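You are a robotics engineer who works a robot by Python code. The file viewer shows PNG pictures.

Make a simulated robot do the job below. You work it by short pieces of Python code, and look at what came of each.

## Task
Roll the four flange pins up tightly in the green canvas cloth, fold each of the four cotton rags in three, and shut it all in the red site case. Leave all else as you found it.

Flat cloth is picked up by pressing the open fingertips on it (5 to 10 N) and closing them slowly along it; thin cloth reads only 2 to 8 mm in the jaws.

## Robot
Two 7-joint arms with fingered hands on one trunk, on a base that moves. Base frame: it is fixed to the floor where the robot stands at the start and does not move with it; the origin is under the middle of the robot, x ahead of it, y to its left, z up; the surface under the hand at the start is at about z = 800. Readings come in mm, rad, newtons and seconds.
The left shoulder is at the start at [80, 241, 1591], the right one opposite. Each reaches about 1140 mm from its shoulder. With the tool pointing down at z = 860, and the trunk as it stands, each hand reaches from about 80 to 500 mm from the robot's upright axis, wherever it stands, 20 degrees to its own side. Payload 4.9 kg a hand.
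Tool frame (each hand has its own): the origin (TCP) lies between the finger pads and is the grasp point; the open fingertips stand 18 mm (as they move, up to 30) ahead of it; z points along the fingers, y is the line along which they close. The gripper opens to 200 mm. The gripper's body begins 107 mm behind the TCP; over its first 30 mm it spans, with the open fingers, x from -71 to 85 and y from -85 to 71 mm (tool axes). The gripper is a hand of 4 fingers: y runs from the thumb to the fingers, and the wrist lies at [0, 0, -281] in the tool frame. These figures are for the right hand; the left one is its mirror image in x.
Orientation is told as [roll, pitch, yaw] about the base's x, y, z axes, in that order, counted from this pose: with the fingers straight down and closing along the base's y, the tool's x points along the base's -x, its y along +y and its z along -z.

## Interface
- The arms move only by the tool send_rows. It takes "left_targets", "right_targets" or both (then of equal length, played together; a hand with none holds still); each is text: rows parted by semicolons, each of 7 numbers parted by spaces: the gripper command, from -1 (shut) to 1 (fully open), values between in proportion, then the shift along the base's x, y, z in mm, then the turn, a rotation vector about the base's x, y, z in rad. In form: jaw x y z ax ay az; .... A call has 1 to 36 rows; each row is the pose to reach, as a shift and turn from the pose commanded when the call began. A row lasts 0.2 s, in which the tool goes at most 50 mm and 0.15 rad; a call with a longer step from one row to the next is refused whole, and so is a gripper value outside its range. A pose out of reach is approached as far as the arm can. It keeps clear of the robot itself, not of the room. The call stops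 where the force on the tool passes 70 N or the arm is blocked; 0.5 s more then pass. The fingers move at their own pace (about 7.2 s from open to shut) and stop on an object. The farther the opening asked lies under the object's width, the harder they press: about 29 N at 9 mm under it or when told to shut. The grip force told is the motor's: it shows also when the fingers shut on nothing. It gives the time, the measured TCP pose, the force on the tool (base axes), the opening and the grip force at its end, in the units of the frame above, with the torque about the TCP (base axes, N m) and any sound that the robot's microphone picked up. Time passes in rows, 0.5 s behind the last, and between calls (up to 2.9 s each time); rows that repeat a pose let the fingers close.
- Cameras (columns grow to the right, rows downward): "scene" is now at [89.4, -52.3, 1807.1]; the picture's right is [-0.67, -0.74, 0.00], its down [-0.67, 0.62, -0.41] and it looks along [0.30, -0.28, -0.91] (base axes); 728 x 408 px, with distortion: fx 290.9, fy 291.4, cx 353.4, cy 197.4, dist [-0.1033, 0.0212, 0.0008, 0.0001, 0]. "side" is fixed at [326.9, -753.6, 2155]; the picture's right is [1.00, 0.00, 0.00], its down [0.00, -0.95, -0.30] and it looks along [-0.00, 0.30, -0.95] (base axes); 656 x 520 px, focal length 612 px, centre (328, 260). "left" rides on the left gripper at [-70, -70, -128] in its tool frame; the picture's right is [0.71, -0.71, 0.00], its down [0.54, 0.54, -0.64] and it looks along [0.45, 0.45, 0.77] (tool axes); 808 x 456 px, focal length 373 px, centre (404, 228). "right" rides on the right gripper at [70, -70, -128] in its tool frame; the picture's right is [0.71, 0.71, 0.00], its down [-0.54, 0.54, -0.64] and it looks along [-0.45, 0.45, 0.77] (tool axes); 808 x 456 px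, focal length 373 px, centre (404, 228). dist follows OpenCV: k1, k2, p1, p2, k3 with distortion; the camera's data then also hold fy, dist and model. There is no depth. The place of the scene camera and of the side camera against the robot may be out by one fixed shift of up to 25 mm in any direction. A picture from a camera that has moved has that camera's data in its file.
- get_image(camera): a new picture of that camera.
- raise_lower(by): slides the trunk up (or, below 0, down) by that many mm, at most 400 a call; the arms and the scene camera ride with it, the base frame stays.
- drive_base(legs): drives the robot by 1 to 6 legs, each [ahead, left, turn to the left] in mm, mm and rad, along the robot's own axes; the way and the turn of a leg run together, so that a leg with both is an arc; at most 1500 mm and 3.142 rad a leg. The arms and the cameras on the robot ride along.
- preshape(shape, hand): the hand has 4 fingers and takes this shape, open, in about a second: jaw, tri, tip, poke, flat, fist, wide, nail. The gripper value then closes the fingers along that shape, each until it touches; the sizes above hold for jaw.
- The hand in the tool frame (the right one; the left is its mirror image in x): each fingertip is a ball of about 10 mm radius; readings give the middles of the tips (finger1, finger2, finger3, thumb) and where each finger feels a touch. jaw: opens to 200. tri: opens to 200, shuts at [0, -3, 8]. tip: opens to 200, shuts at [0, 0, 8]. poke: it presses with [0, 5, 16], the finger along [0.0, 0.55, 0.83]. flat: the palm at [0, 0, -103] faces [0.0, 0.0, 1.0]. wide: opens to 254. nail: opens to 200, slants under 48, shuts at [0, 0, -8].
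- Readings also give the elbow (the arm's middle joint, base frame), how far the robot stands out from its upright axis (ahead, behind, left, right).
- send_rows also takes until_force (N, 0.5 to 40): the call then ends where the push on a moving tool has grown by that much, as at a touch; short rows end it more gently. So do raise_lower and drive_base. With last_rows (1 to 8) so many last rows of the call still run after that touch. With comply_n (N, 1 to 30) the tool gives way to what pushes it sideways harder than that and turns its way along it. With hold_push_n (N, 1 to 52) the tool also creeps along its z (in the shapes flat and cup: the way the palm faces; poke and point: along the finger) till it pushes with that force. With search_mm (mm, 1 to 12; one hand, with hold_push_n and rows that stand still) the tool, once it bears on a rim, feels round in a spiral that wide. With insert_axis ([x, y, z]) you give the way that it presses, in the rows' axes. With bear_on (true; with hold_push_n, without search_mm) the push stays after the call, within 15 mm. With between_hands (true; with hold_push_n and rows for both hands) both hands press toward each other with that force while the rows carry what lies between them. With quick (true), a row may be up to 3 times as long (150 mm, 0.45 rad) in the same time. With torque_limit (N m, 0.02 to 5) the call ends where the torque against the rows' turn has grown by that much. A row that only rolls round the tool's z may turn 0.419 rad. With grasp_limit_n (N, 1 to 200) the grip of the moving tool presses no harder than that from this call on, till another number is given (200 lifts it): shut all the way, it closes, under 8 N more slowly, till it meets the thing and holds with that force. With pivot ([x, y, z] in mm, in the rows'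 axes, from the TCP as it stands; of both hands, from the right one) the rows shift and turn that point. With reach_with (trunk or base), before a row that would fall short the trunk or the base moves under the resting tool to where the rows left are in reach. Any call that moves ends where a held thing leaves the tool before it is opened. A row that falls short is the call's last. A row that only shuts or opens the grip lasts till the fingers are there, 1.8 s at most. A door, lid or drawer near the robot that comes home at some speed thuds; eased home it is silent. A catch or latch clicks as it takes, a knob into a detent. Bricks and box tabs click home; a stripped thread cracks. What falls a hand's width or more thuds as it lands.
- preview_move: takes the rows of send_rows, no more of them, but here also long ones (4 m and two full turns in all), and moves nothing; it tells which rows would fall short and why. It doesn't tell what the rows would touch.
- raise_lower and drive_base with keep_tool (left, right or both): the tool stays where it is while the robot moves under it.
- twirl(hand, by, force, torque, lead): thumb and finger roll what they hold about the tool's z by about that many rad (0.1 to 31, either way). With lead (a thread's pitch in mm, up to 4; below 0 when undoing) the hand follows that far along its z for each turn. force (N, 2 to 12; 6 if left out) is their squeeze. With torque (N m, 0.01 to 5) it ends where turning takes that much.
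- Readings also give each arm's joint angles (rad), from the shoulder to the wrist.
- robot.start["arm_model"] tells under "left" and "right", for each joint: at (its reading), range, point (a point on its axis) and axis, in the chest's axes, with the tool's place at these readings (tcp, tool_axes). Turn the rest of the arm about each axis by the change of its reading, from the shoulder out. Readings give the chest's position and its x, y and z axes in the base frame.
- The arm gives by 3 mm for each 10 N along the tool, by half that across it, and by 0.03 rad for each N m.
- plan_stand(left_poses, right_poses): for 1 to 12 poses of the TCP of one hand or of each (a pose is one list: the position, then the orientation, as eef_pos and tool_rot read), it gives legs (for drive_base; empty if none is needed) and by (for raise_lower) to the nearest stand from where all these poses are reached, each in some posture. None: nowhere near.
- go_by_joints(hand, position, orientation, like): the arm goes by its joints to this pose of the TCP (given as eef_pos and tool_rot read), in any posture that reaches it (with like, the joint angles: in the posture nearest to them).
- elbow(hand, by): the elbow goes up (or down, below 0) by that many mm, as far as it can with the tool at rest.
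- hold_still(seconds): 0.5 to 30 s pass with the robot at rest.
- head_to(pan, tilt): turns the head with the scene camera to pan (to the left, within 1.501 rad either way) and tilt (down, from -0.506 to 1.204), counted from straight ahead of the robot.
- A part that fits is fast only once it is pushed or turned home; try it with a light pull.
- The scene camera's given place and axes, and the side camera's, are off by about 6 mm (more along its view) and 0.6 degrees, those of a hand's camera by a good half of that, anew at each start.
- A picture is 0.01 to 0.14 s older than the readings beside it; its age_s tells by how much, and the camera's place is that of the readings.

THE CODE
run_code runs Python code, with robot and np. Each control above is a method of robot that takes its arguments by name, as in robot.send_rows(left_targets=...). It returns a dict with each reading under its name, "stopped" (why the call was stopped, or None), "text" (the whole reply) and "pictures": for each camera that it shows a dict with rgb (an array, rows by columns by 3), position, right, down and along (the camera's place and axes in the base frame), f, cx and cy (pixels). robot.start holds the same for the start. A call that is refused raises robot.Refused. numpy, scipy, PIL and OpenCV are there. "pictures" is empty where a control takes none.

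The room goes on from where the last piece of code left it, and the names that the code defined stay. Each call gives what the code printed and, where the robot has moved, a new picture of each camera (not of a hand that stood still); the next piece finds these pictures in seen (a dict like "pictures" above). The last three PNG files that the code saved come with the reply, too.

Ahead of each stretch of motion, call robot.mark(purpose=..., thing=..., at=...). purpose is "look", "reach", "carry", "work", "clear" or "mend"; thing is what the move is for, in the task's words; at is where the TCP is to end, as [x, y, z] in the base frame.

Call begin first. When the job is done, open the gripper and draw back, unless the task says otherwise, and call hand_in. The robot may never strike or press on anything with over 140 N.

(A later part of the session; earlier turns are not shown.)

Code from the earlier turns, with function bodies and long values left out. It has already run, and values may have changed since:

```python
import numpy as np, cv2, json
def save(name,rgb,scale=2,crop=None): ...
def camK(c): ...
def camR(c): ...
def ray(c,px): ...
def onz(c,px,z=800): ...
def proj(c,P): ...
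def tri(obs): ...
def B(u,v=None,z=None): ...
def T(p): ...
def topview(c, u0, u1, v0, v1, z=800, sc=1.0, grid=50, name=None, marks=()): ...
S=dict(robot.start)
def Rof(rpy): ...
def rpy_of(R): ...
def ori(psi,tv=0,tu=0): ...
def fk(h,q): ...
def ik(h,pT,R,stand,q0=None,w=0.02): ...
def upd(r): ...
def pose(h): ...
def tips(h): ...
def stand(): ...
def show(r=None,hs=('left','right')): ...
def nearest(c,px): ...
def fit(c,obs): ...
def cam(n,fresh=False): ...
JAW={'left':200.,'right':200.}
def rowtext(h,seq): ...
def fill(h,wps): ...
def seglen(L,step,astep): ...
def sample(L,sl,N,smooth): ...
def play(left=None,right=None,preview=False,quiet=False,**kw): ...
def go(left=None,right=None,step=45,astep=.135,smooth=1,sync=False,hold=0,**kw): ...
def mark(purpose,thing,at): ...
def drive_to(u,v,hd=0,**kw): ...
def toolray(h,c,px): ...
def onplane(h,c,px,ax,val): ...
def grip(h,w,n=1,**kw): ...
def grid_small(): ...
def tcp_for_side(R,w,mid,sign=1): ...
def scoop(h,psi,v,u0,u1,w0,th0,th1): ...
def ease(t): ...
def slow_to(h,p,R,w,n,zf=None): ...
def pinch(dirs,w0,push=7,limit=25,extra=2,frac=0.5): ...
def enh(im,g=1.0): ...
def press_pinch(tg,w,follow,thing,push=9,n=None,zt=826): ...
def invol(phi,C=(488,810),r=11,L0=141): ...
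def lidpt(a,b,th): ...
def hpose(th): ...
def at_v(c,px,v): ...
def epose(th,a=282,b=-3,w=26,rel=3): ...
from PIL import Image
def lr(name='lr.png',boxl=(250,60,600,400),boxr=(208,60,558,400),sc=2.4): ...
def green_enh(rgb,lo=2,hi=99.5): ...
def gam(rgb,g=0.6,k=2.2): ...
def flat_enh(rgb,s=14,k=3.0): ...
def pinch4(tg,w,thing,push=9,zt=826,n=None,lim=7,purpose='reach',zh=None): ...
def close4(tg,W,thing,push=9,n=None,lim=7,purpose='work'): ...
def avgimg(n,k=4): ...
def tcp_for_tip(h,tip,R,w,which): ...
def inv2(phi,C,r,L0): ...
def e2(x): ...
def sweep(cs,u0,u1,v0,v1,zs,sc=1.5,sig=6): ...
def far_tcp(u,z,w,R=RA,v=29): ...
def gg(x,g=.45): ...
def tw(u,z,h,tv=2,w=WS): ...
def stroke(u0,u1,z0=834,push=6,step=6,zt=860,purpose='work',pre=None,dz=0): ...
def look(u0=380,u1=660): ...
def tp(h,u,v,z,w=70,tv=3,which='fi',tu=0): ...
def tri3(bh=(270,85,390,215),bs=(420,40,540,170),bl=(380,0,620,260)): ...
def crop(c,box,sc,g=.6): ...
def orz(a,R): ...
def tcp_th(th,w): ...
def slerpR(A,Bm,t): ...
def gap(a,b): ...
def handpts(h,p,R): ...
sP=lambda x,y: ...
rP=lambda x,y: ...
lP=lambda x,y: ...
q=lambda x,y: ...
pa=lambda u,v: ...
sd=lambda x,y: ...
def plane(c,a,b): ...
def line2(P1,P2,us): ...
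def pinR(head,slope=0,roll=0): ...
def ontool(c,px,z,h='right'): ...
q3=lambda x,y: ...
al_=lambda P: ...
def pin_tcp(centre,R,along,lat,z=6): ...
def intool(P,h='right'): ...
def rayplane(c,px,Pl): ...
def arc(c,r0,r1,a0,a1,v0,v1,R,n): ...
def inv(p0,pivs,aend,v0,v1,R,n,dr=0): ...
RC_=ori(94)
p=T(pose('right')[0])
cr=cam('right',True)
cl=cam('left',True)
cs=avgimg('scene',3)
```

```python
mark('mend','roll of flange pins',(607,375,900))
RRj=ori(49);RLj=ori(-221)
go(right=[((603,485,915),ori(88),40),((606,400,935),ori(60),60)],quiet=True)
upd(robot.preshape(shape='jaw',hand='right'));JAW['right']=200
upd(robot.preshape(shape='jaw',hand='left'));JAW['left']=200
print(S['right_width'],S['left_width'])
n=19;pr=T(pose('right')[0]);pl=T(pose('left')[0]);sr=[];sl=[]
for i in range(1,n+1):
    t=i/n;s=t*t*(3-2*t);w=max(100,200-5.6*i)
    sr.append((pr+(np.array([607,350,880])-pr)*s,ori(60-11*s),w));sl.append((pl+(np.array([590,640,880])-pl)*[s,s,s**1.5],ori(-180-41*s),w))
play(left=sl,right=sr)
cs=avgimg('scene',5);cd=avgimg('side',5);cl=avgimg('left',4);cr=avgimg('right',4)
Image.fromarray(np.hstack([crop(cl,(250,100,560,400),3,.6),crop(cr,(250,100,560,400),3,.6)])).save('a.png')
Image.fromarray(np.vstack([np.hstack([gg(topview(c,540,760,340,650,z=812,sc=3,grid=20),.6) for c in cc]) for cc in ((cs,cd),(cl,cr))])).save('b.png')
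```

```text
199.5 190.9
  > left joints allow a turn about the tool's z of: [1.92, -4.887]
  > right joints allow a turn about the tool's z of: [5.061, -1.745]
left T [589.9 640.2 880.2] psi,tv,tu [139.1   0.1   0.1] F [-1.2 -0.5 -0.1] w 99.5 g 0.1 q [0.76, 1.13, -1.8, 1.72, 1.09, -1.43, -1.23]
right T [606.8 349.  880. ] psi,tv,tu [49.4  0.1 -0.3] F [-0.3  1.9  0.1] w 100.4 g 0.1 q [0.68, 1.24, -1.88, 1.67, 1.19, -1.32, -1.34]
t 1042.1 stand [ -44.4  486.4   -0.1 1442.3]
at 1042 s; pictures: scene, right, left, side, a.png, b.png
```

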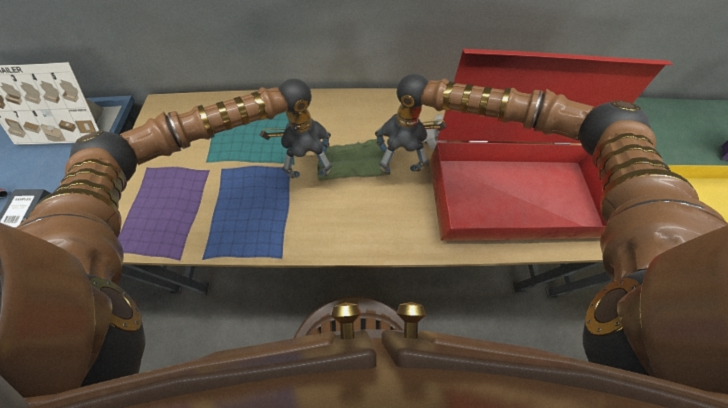

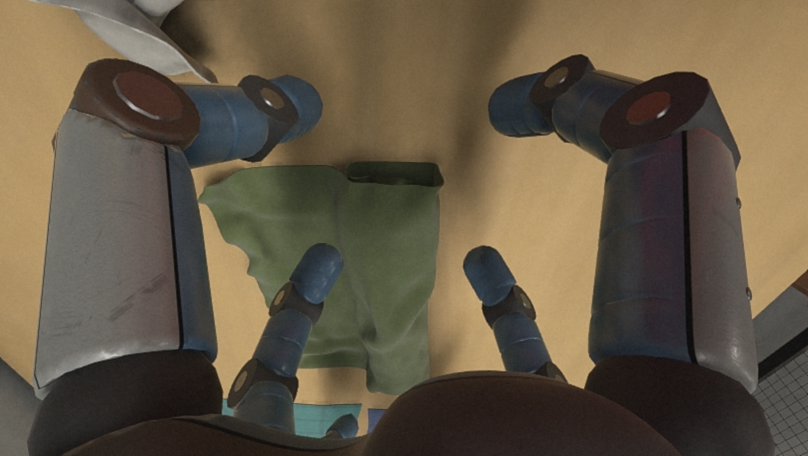

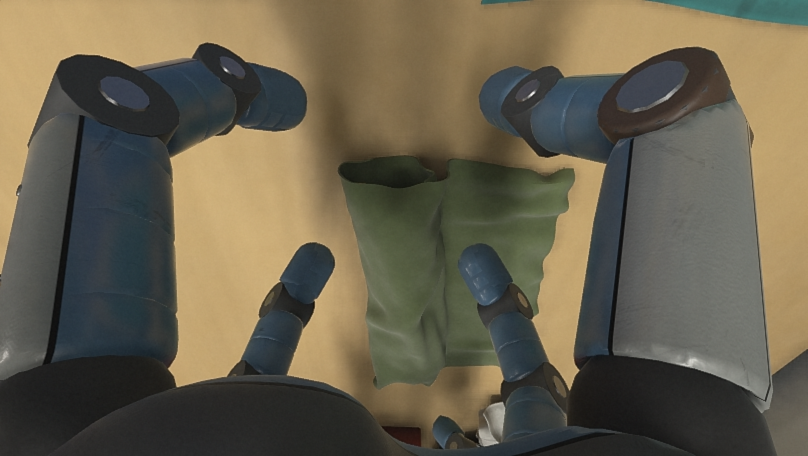

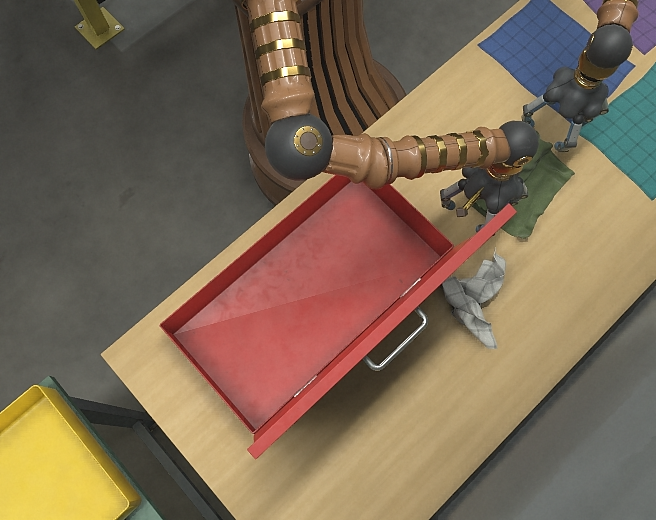

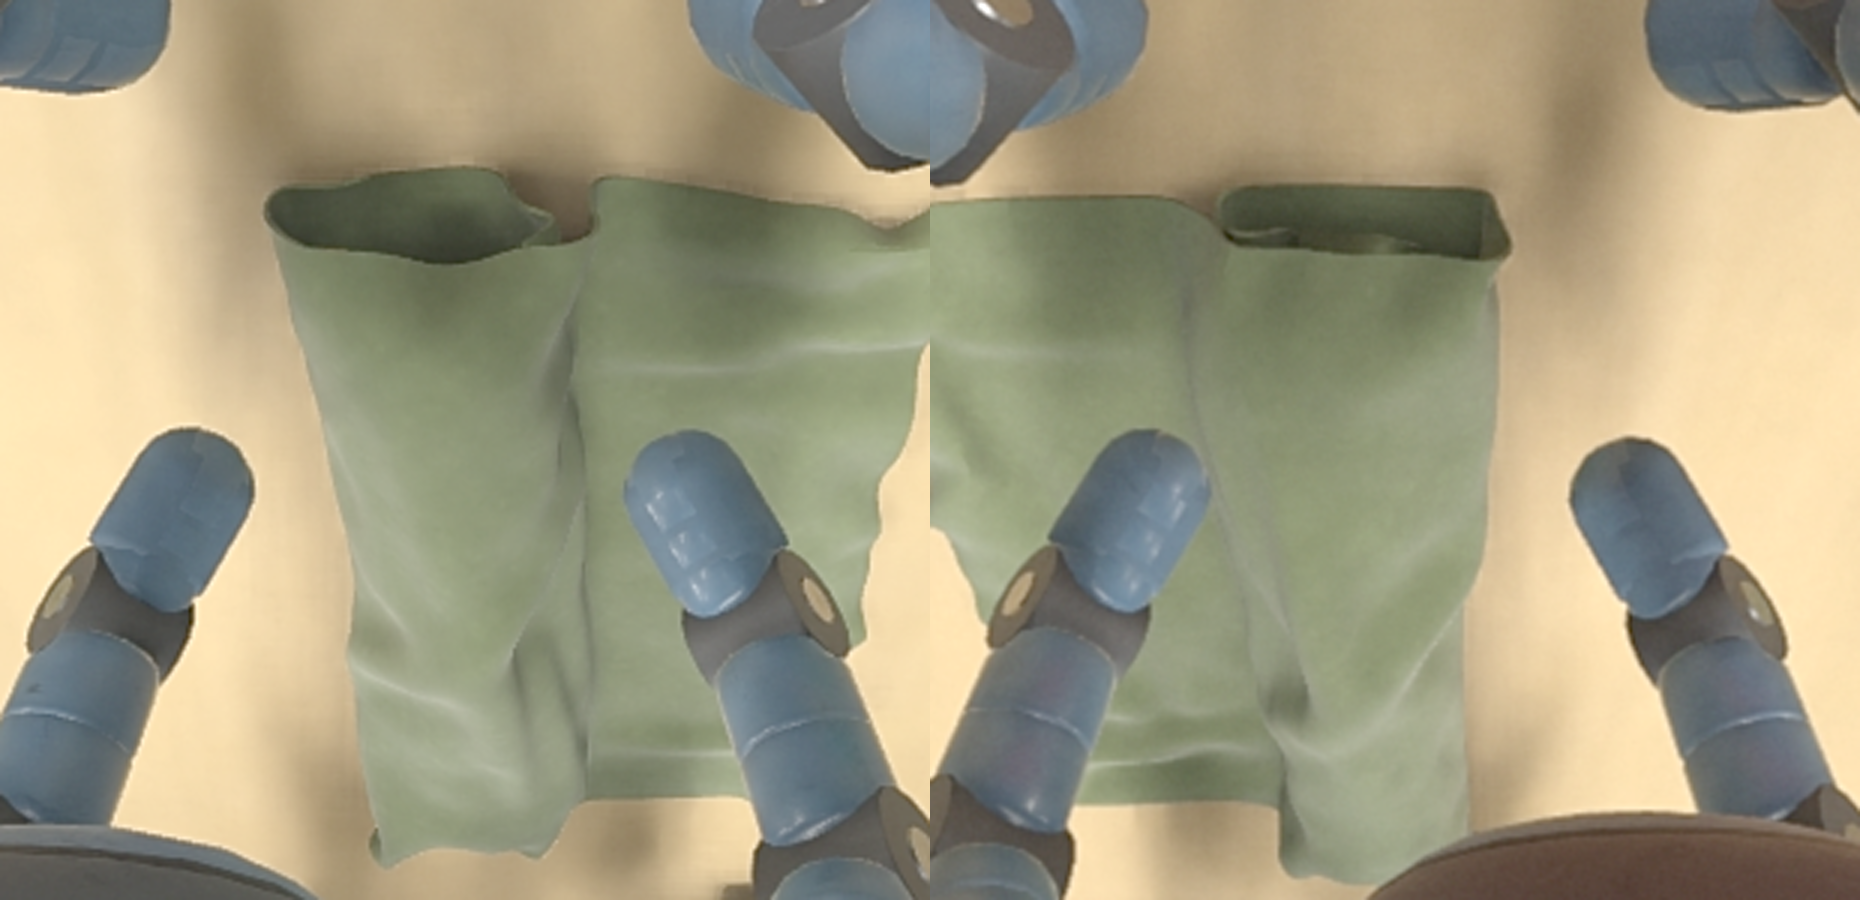

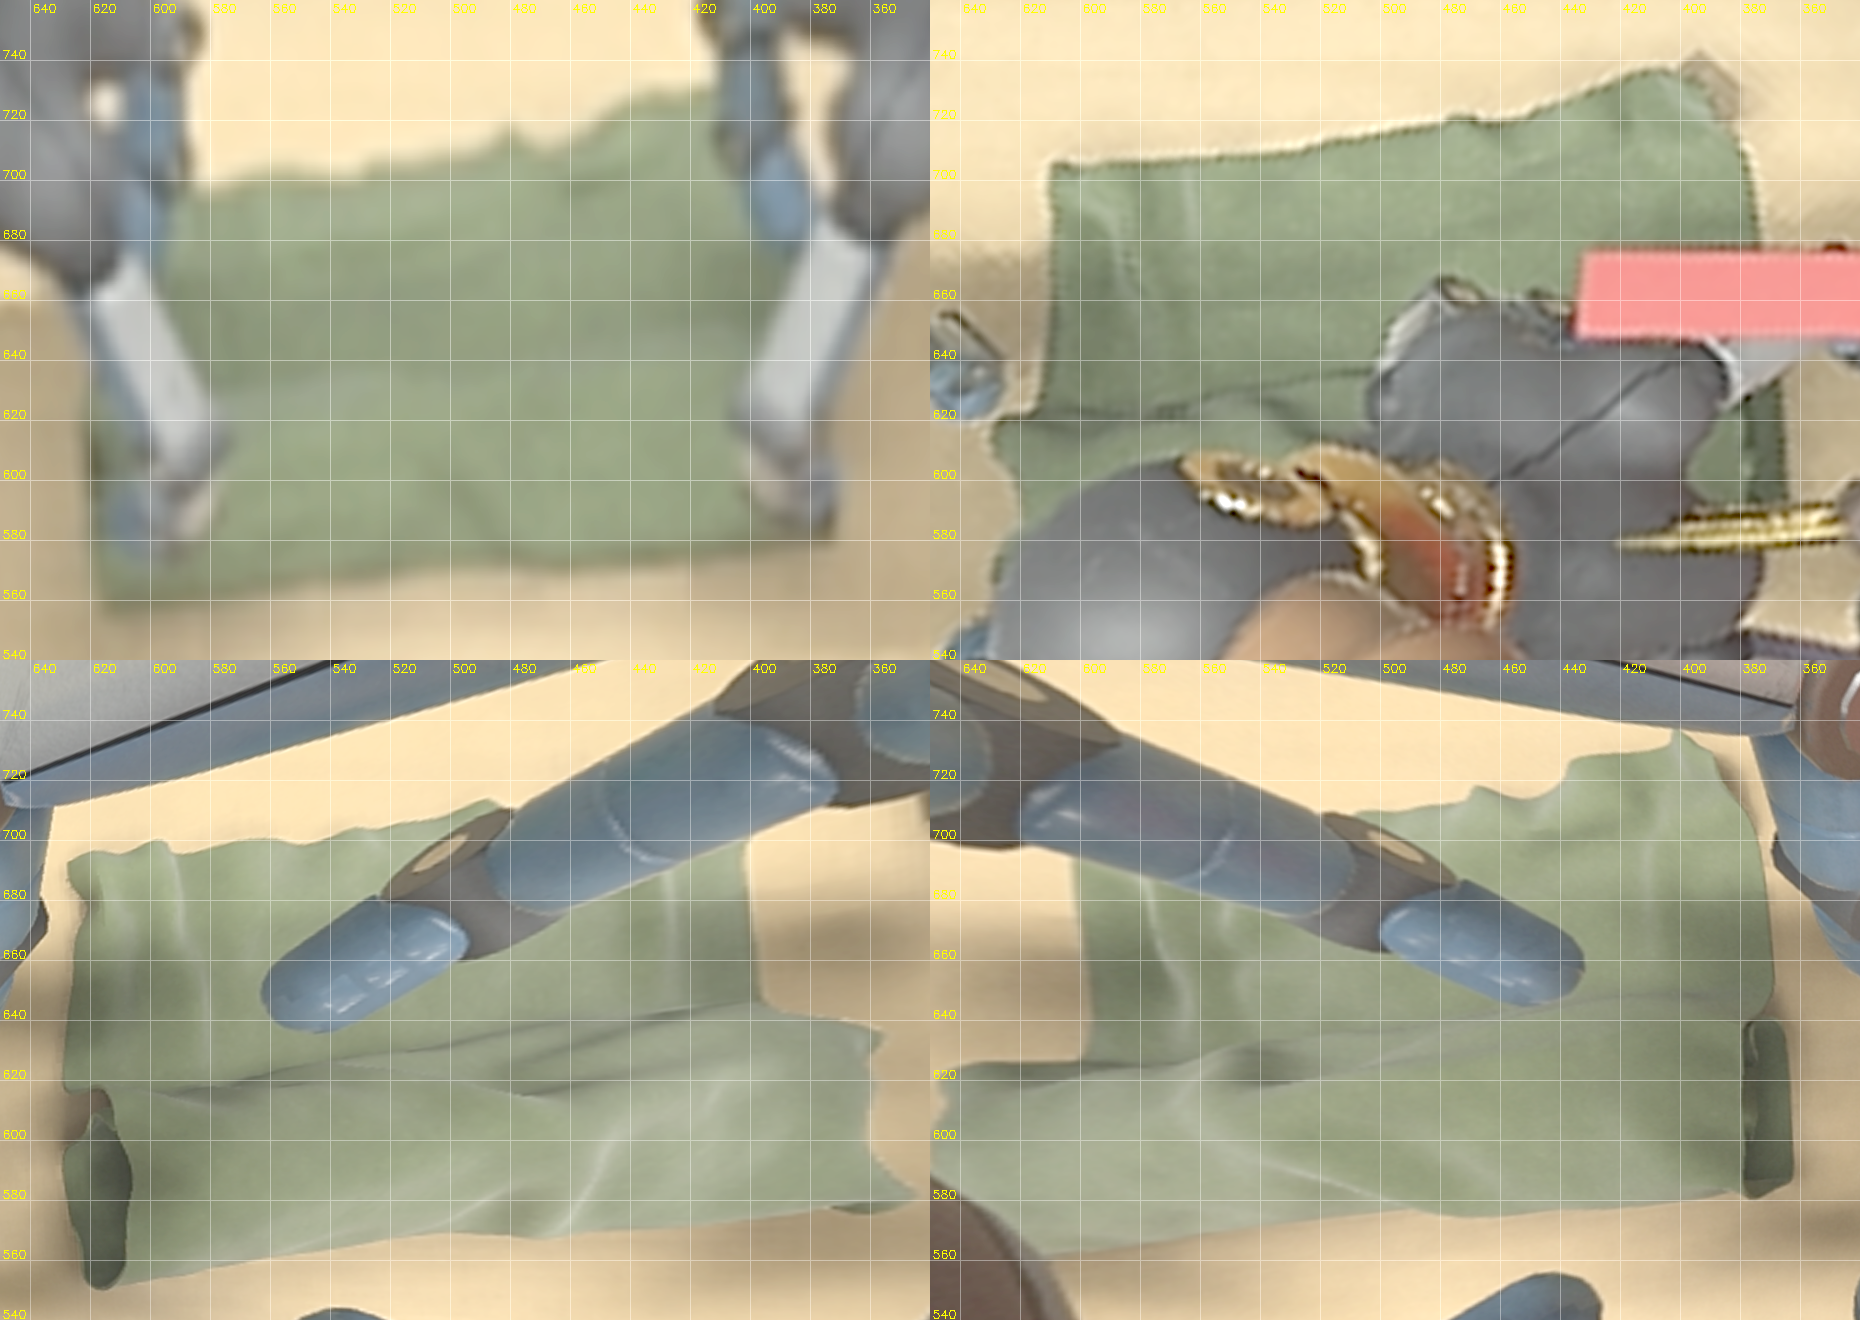

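```python
import inspect
cs={n:avgimg(n,4) for n in ['scene','side','left','right']}
for n in cs: print(n, type(cs[n]), list(cs[n].keys()) if isinstance(cs[n],dict) else '')
a=np.hstack([cs['left']['rgb'],cs['right']['rgb']]).astype(np.uint8)
Image.fromarray(a).save('hands.png')
Image.fromarray(cs['scene']['rgb'].astype(np.uint8)).resize((1456,816),Image.LANCZOS).save('scene.png')
Image.fromarray(cs['side']['rgb'].astype(np.uint8)).resize((1312,1040),Image.LANCZOS).save('side.png')
print(stand()); print(tips('left')); print(tips('right'))
```

```text
scene <class 'dict'> ['position', 'right', 'down', 'along', 'f', 'cx', 'cy', 'fy', 'dist', 'model', 'age_s', 'rgb']
side <class 'dict'> ['position', 'right', 'down', 'along', 'f', 'cx', 'cy', 'age_s', 'rgb']
left <class 'dict'> ['position', 'right', 'down', 'along', 'f', 'cx', 'cy', 'age_s', 'rgb']
right <class 'dict'> ['position', 'right', 'down', 'along', 'f', 'cx', 'cy', 'age_s', 'rgb']
(np.float64(-44.36206785496072), np.float64(486.3966868057716), np.float64(-0.12524342121442358), 1442.3)
[[544.8 679.4 871.9]
 [551.4 595.6 872.1]
 [635.2 601.2 872.3]
 [628.8 685.7 872.7]]
[[567.7 303.2 872.5]
 [561.7 387.7 871.6]
 [645.1 393.7 871.1]
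 [651.1 310.8 872.7]]
at 1042 s; pictures: hands.png, scene.png, side.png
```

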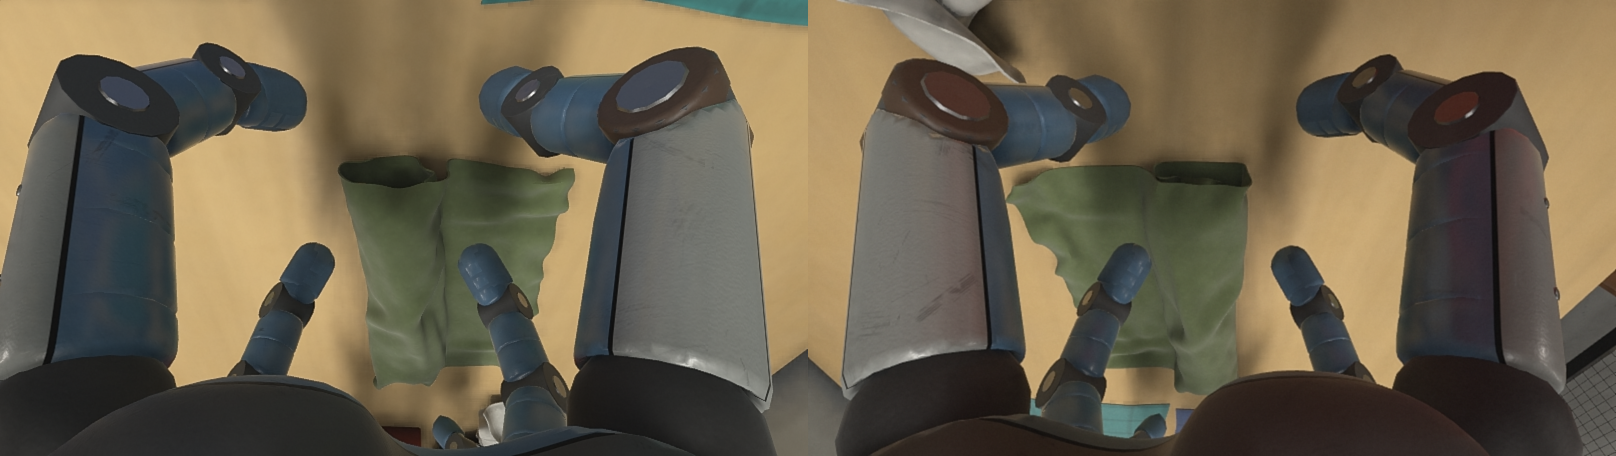

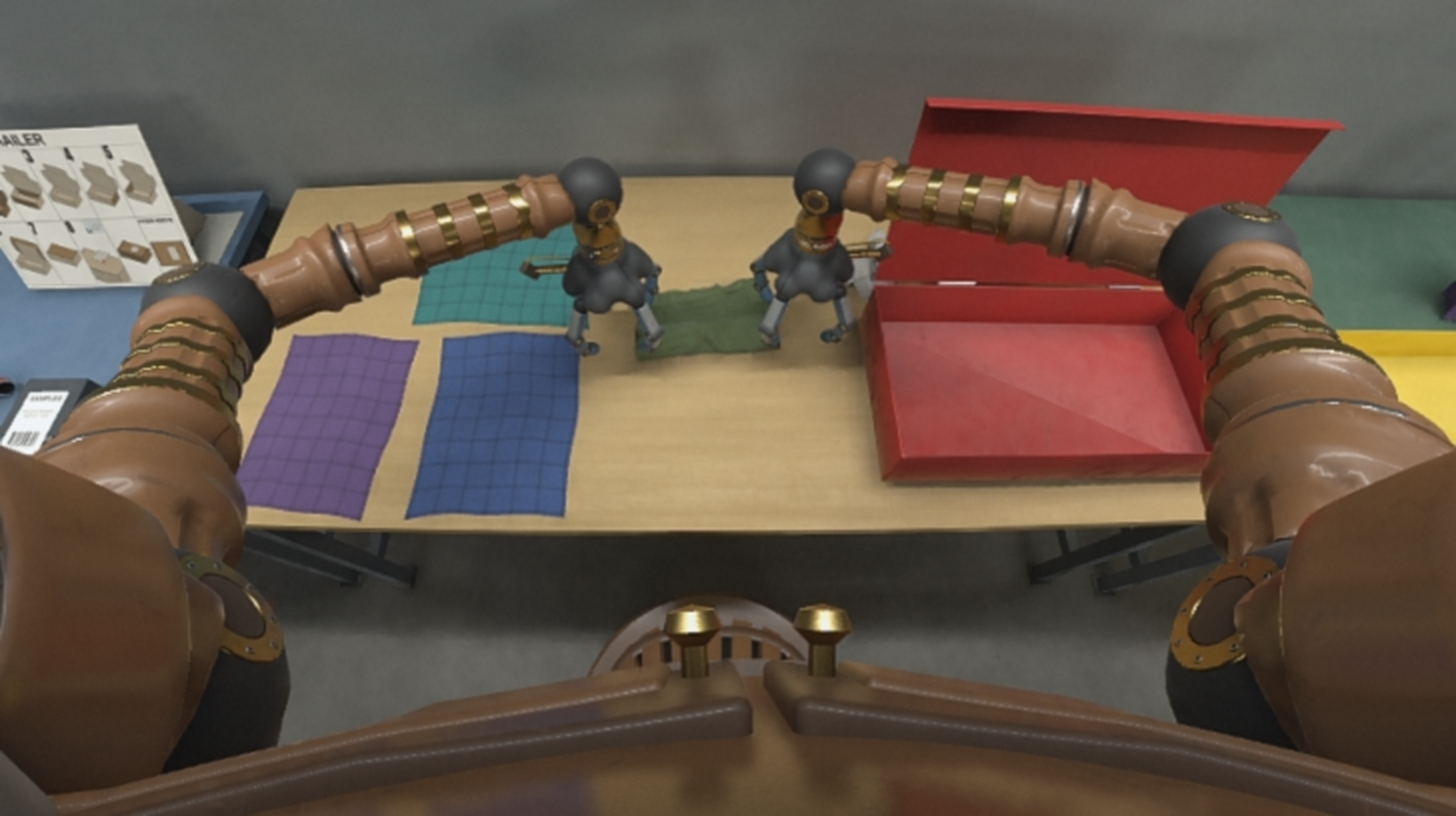

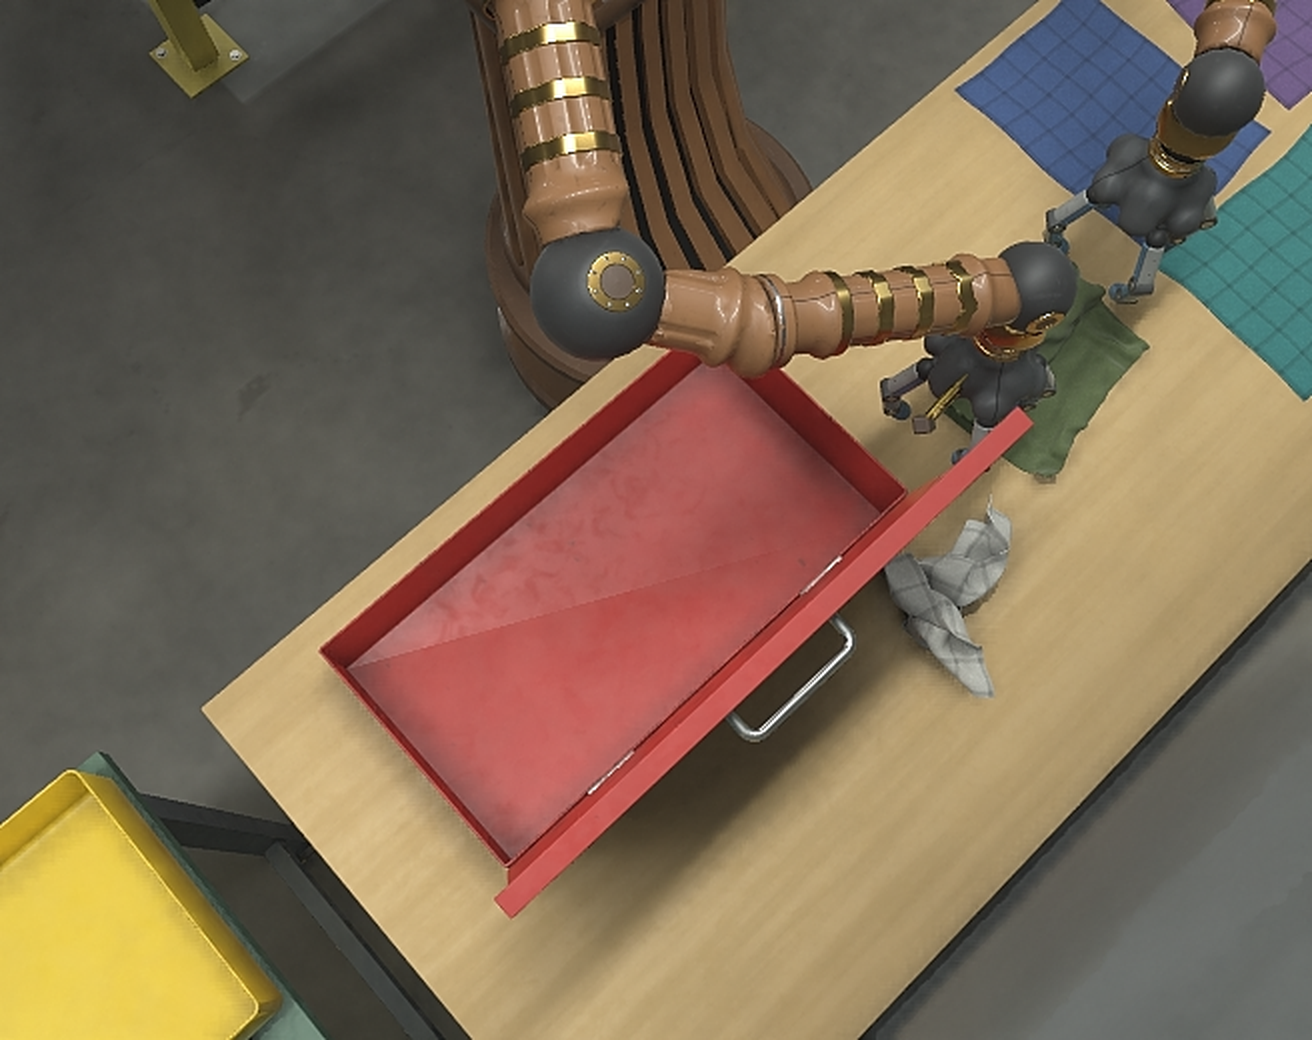

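```python
a=np.hstack([crop(cs['left'],(310,130,610,410),3),crop(cs['right'],(180,130,480,410),3)])
Image.fromarray(a).save('hands.png')
t1=topview(cs['left'],520,760,340,660,z=815,sc=3,grid=20)
t2=topview(cs['right'],520,760,340,660,z=815,sc=3,grid=20)
Image.fromarray(np.hstack([gg(t1,.6),gg(t2,.6)])).save('top.png')
```

```text
at 1042 s; pictures: hands.png, top.png
```

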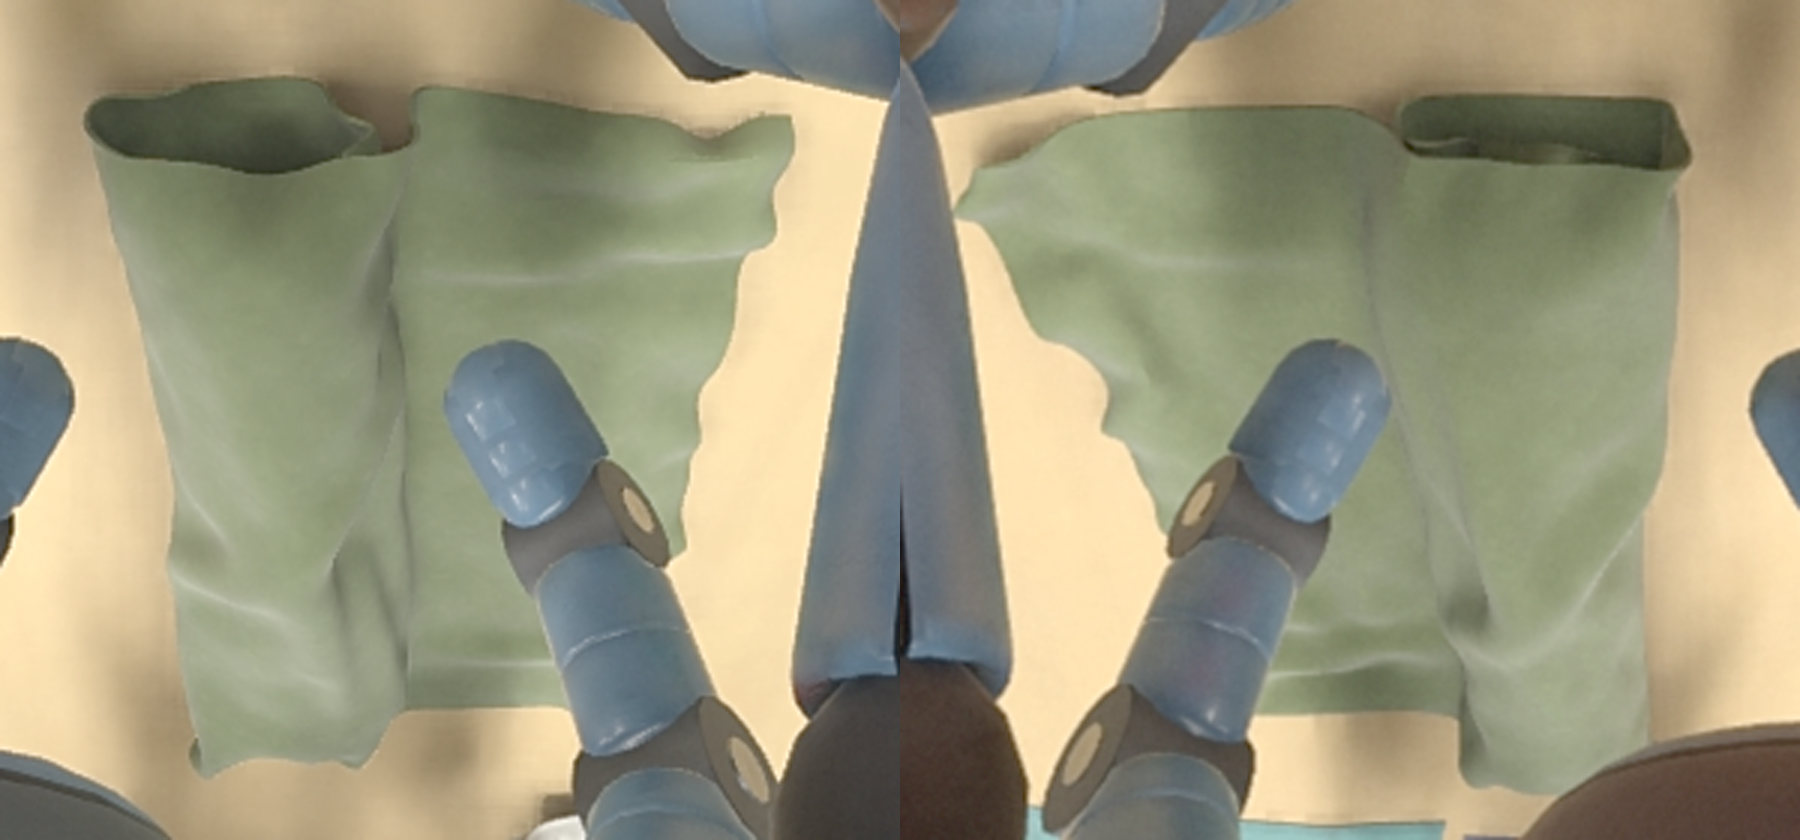

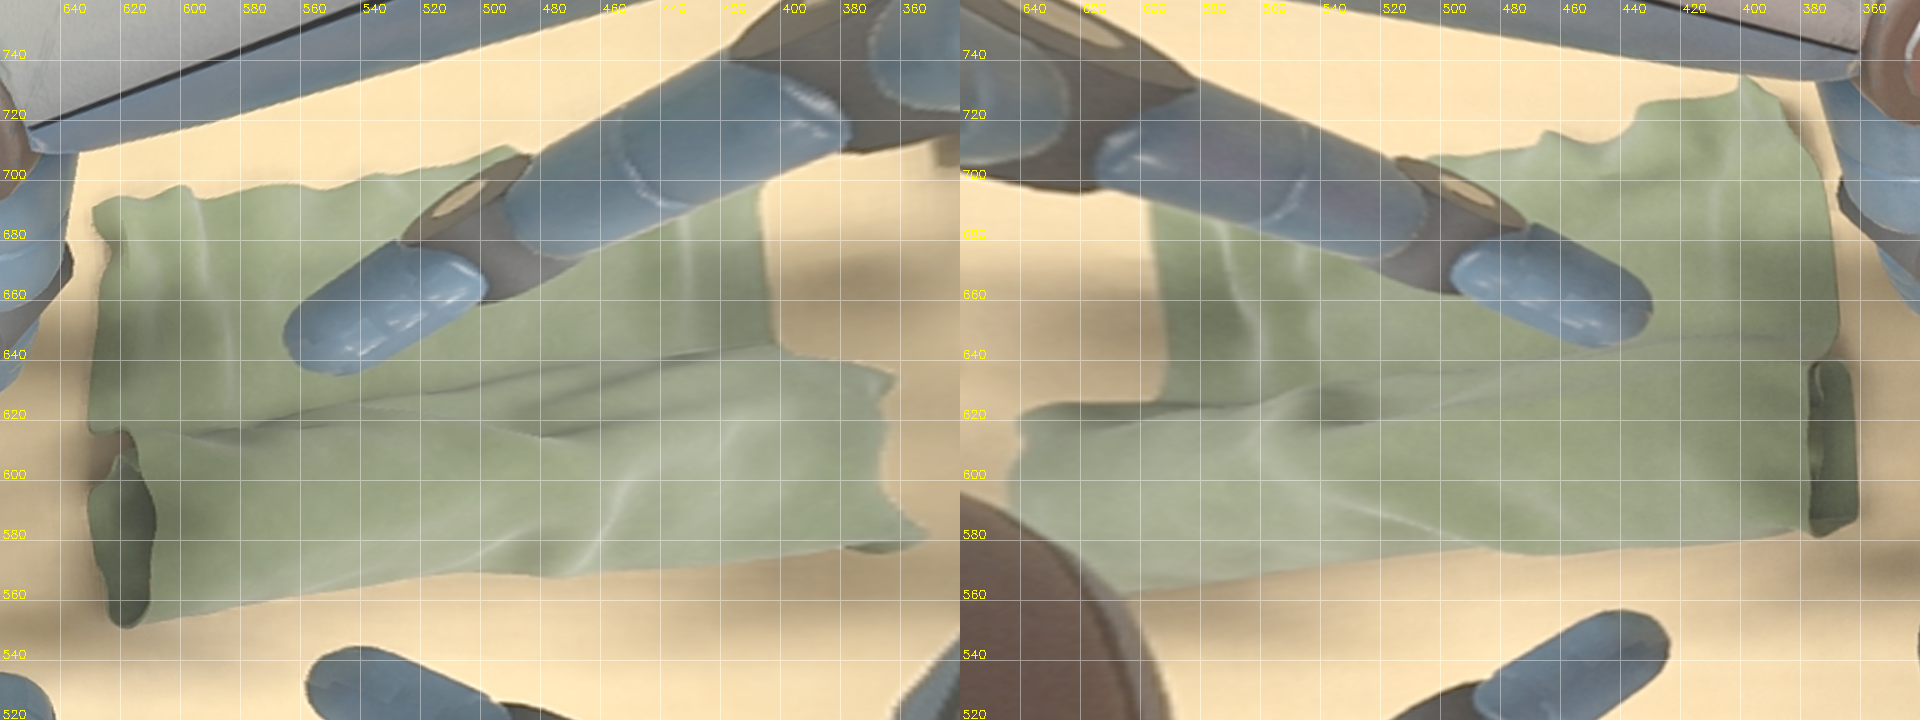

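```python
R=ori(49)
mark('reach','roll of flange pins in the canvas',[610,382,820])
go(right=[((610,378,858),R,116),((610,382,840),R,116),((610,382,826),R,116)],step=14,quiet=True)
r=play(right=[(np.array([610,382,822.]),R,116)]*4,hold_push_n=9)
print(tips('right'))
c=cam('right',True);c2=cam('left',True)
Image.fromarray(np.hstack([gg(c2['rgb'],.7),gg(c['rgb'],.7)])).save('hands.png')
```

```text
> left_mean force: [-0.96, 1.01, -0.51]
  > right_mean force: [-1.58, -0.84, 8.8]
  > right_touch: [[69.2, -0.9, 19.0], [0.1, 68.2, 20.4], -, -]
  > right joints allow a turn about the tool's z of: [4.887, -1.745]
right T [610.6 382.8 819.3] psi,tv,tu [48.9  0.1  0.4] F [ 0.4 -2.2 10.3] w 115.3 g 0.0 q [0.59, 1.15, -1.9, 1.53, 1.14, -1.25, -1.34]
t 1045.1 stand [ -44.4  486.3   -0.1 1442.1]
[[566.1 331.5 811.7]
 [560.6 425.9 811. ]
 [654.1 433.8 811.2]
 [661.2 339.1 810.7]]
at 1045 s; pictures: scene, right, side, hands.png
```

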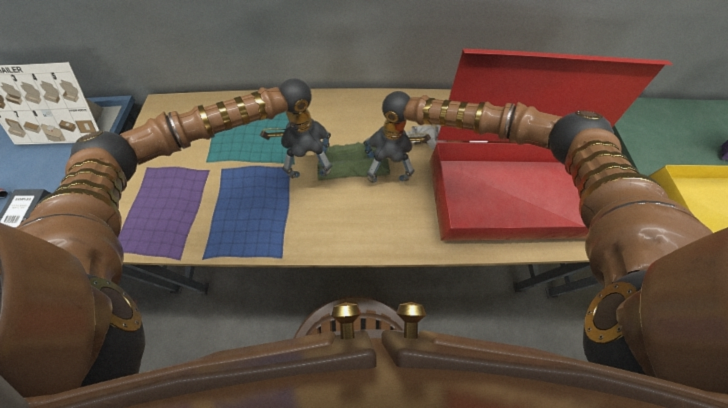

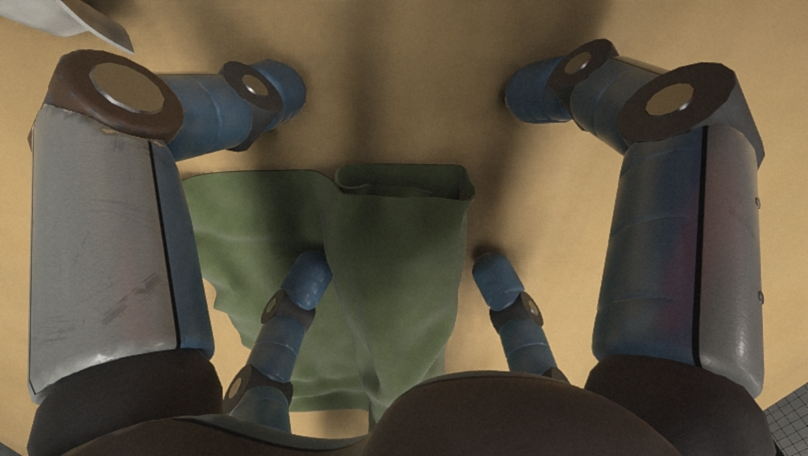

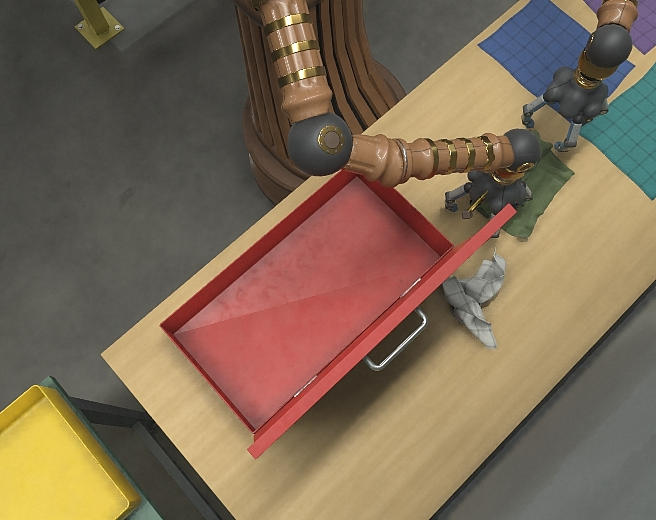

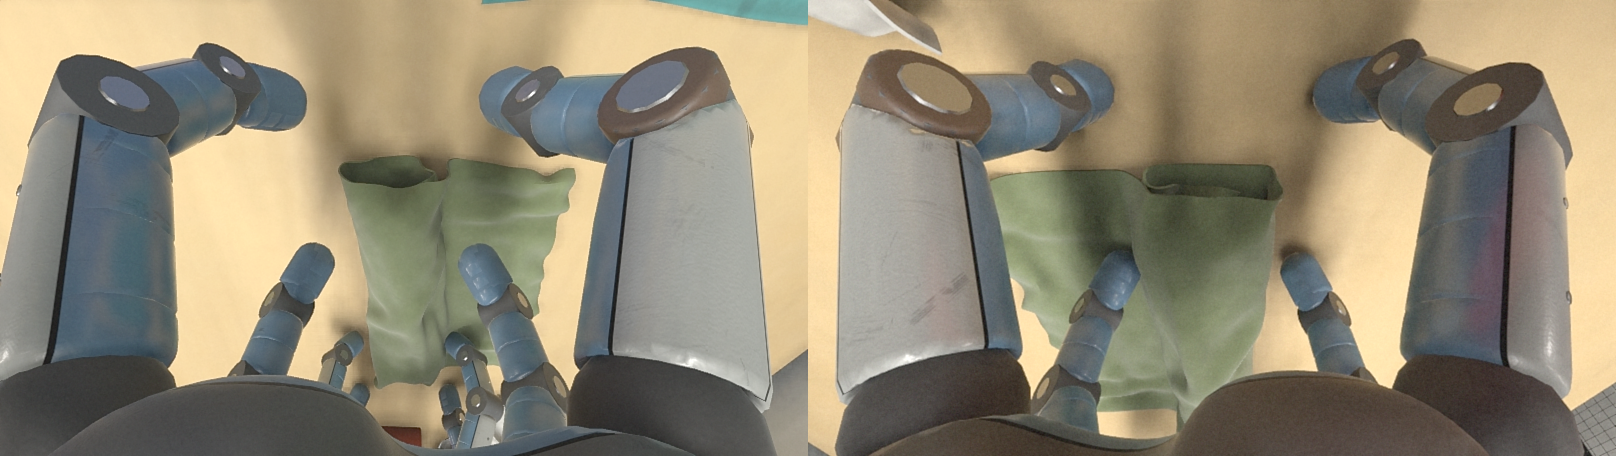

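```python
mark('work','roll of flange pins in the canvas',[613,382,819])
p,R=pose('right');p=T(p)
r=play(right=[(p+np.array([3*min(1,(i+1)/3),0,0]),R,45) for i in range(17)],hold_push_n=10,grasp_limit_n=200)
print(tips('right'));print(r['text'])
c=cam('right',True);c2=cam('left',True)
Image.fromarray(np.hstack([crop(c2,(290,130,610,450),2.5),crop(c,(200,100,520,420),2.5)])).save('hands.png')
```

```text
> left_mean force: [-1.04, 1.24, -0.62]
  > right_mean force: [-1.78, -0.34, 10.92]
  > right_touch: [-, [-1.1, 25.9, 16.2], -, -]
  > right joints allow a turn about the tool's z of: [4.887, -1.745]
right T [613.6 382.4 818.9] psi,tv,tu [48.8 -0.2  0. ] F [-1.2 -0.9  9.5] w 39.3 g 1.0 q [0.58, 1.15, -1.9, 1.52, 1.14, -1.25, -1.34]
t 1049.9 stand [ -44.4  486.3   -0.1 1442. ]
[[591.9 358.5 812. ]
 [588.5 397.6 811.1]
 [639.9 405.5 812.6]
 [629.9 368.3 812.1]]
time: 1049.9
left_eef_pos: [870.3, 8.4, 880.4]
left_tool_rot: [0.0, -0.002, 1.611]
left_force: [-1.0, 1.2, -0.5]
left_mean force: [-1.04, 1.24, -0.62]
left_wrist_torque: [-0.11, -0.22, -0.07]
left_width: 99.5
left_grasp_force: 0.0
left_shape: jaw
left_fingertips: [[-59.8, -0.1, 8.4], [0.1, 58.9, 8.1], [59.8, -0.2, 7.8], [-0.4, -59.8, 7.5]]
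left_joint angles: [0.756, 1.126, -1.803, 1.721, 1.089, -1.429, -1.232]
left_elbow: [951.0, 410.0, 1241.0]
right_eef_pos: [698.8, -185.5, 818.9]
right_tool_rot: [-0.002, -0.002, 0.035]
right_force: [-1.5, 0.3, 9.5]
right_mean force: [-1.78, -0.34, 10.92]
right_wrist_torque: [-0.1, 0.1, 0.03]
right_width: 39.3
right_grasp_force: 1.0
right_shape: jaw
right_fingertips: [[32.3, 0.6, 6.8], [5.1, 28.9, 7.7], [-34.7, -4.6, 6.4], [-0.1, -21.6, 6.8]]
right_touch: [-, [-1.1, 25.9, 16.2], -, -]
right_joint angles: [0.583, 1.152, -1.899, 1.524, 1.14, -1.248, -1.339]
right_elbow: [312.0, -247.0, 1248.0]
right joints allow a turn about the tool's z of: [4.887, -1.745]
trunk travel left (down, up): [-460.0, 380.0]
robot x, y, heading: [324.1, 365.3, -0.819]
stands out: [730.0, 300.0, 570.0, 510.0]
chest position: [328.6, 362.7, 1442.0]
chest axes: [[0.6862, -0.7274, -0.004], [0.7274, 0.6862, -0.0002], [0.0029, -0.0028, 1.0]]
head pan, tilt: [0.0, 1.1]
at 1051 s; pictures: scene, right, side, hands.png
```

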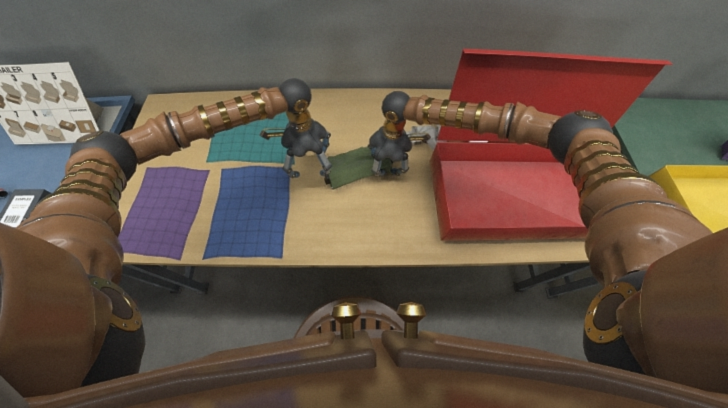

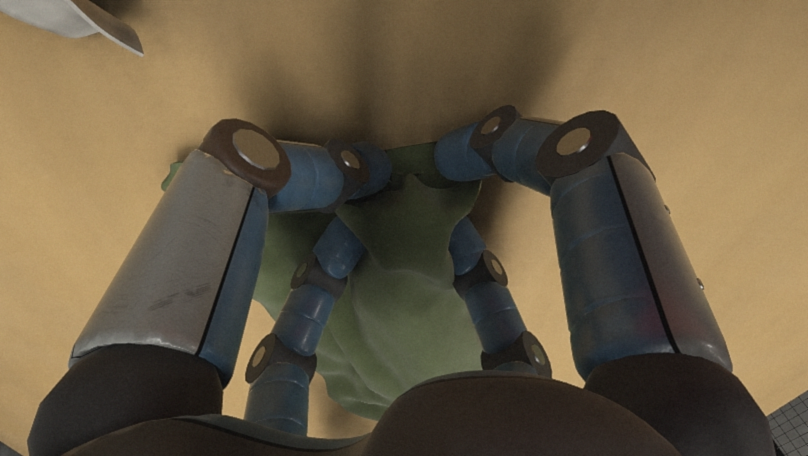

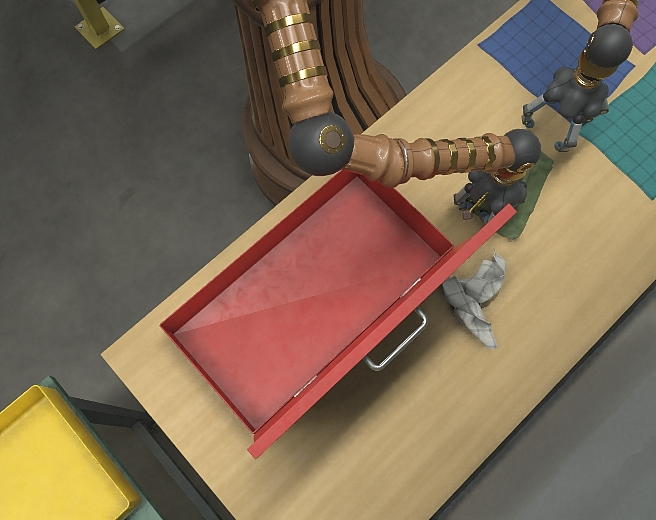

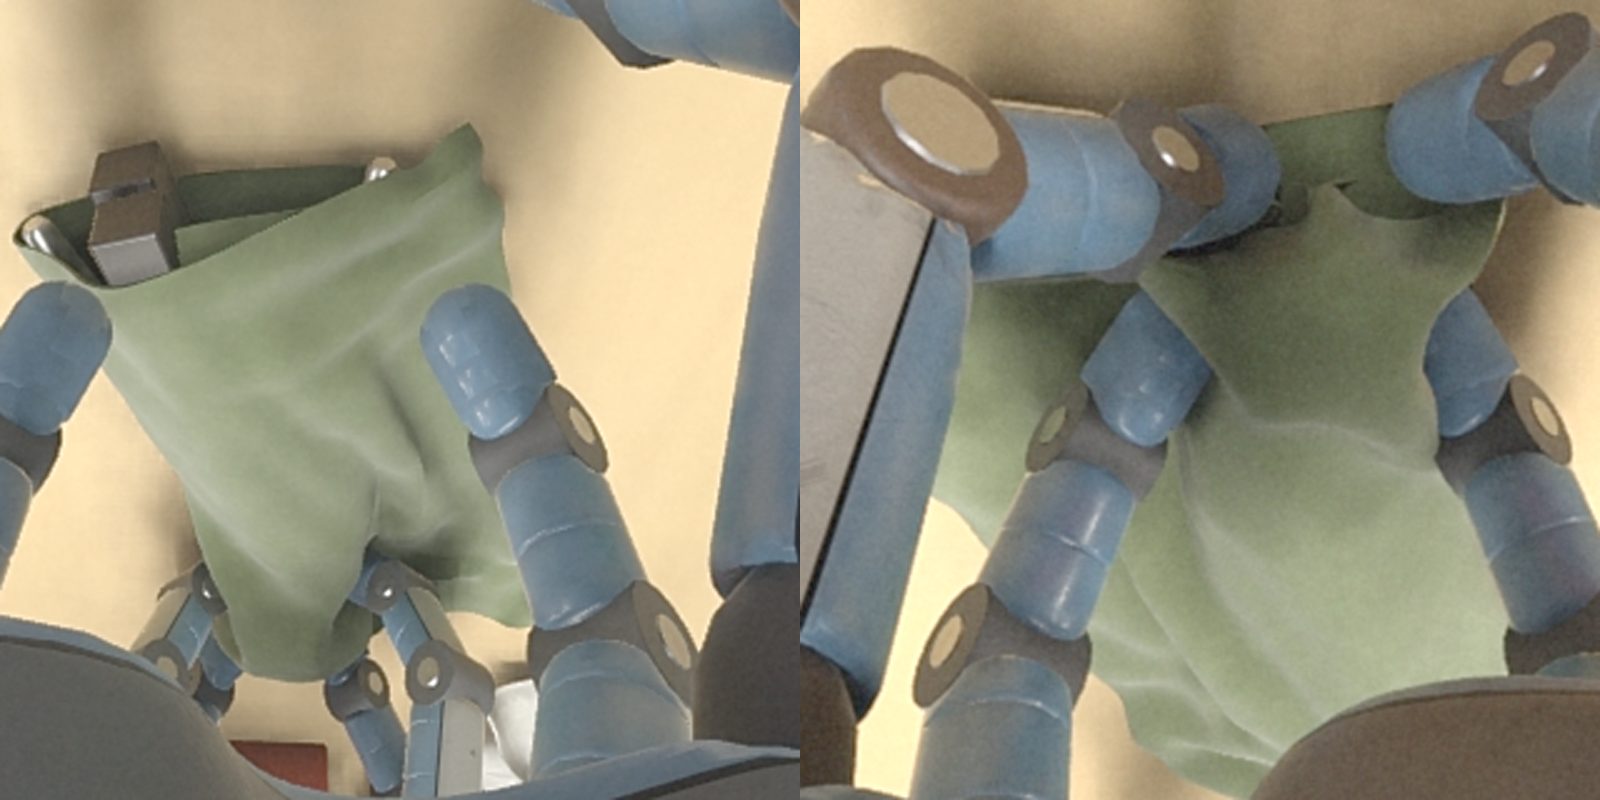

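```python
cs={n:avgimg(n,4) for n in ['scene','side','left','right']}
t1=topview(cs['left'],480,760,320,640,z=812,sc=3,grid=20)
t2=topview(cs['scene'],480,760,320,640,z=812,sc=3,grid=20)
Image.fromarray(np.hstack([gg(t1,.6),gg(t2,.6)])).save('top.png')
Image.fromarray(crop(cs['left'],(280,160,520,420),5,.5)).save('hands.png')
for nm,px,z in [('A tip',(290+35/2.5,130+228/2.5),809),('D tip',(290+380/2.5,130+168/2.5),809),('B head top end',(290+125/2.5,130+180/2.5),819),('C head top end',(290+125/2.5,130+238/2.5),837),('tail corner',(290+470/2.5,130+125/2.5),803),('hem bottom',(290+270/2.5,130+167/2.5),801)]:
    print(nm,onz(cs['left'],px,z) if True else '')
```

```text
A tip [775.5   9.1 809. ]
D tip [858.1 -39.8 809. ]
B head top end [812.7   6.8 819. ]
C head top end [811.4   2.6 837. ]
tail corner [881.6 -48.7 803. ]
hem bottom [833.3 -24.1 801. ]
at 1054 s; pictures: top.png, hands.png
```

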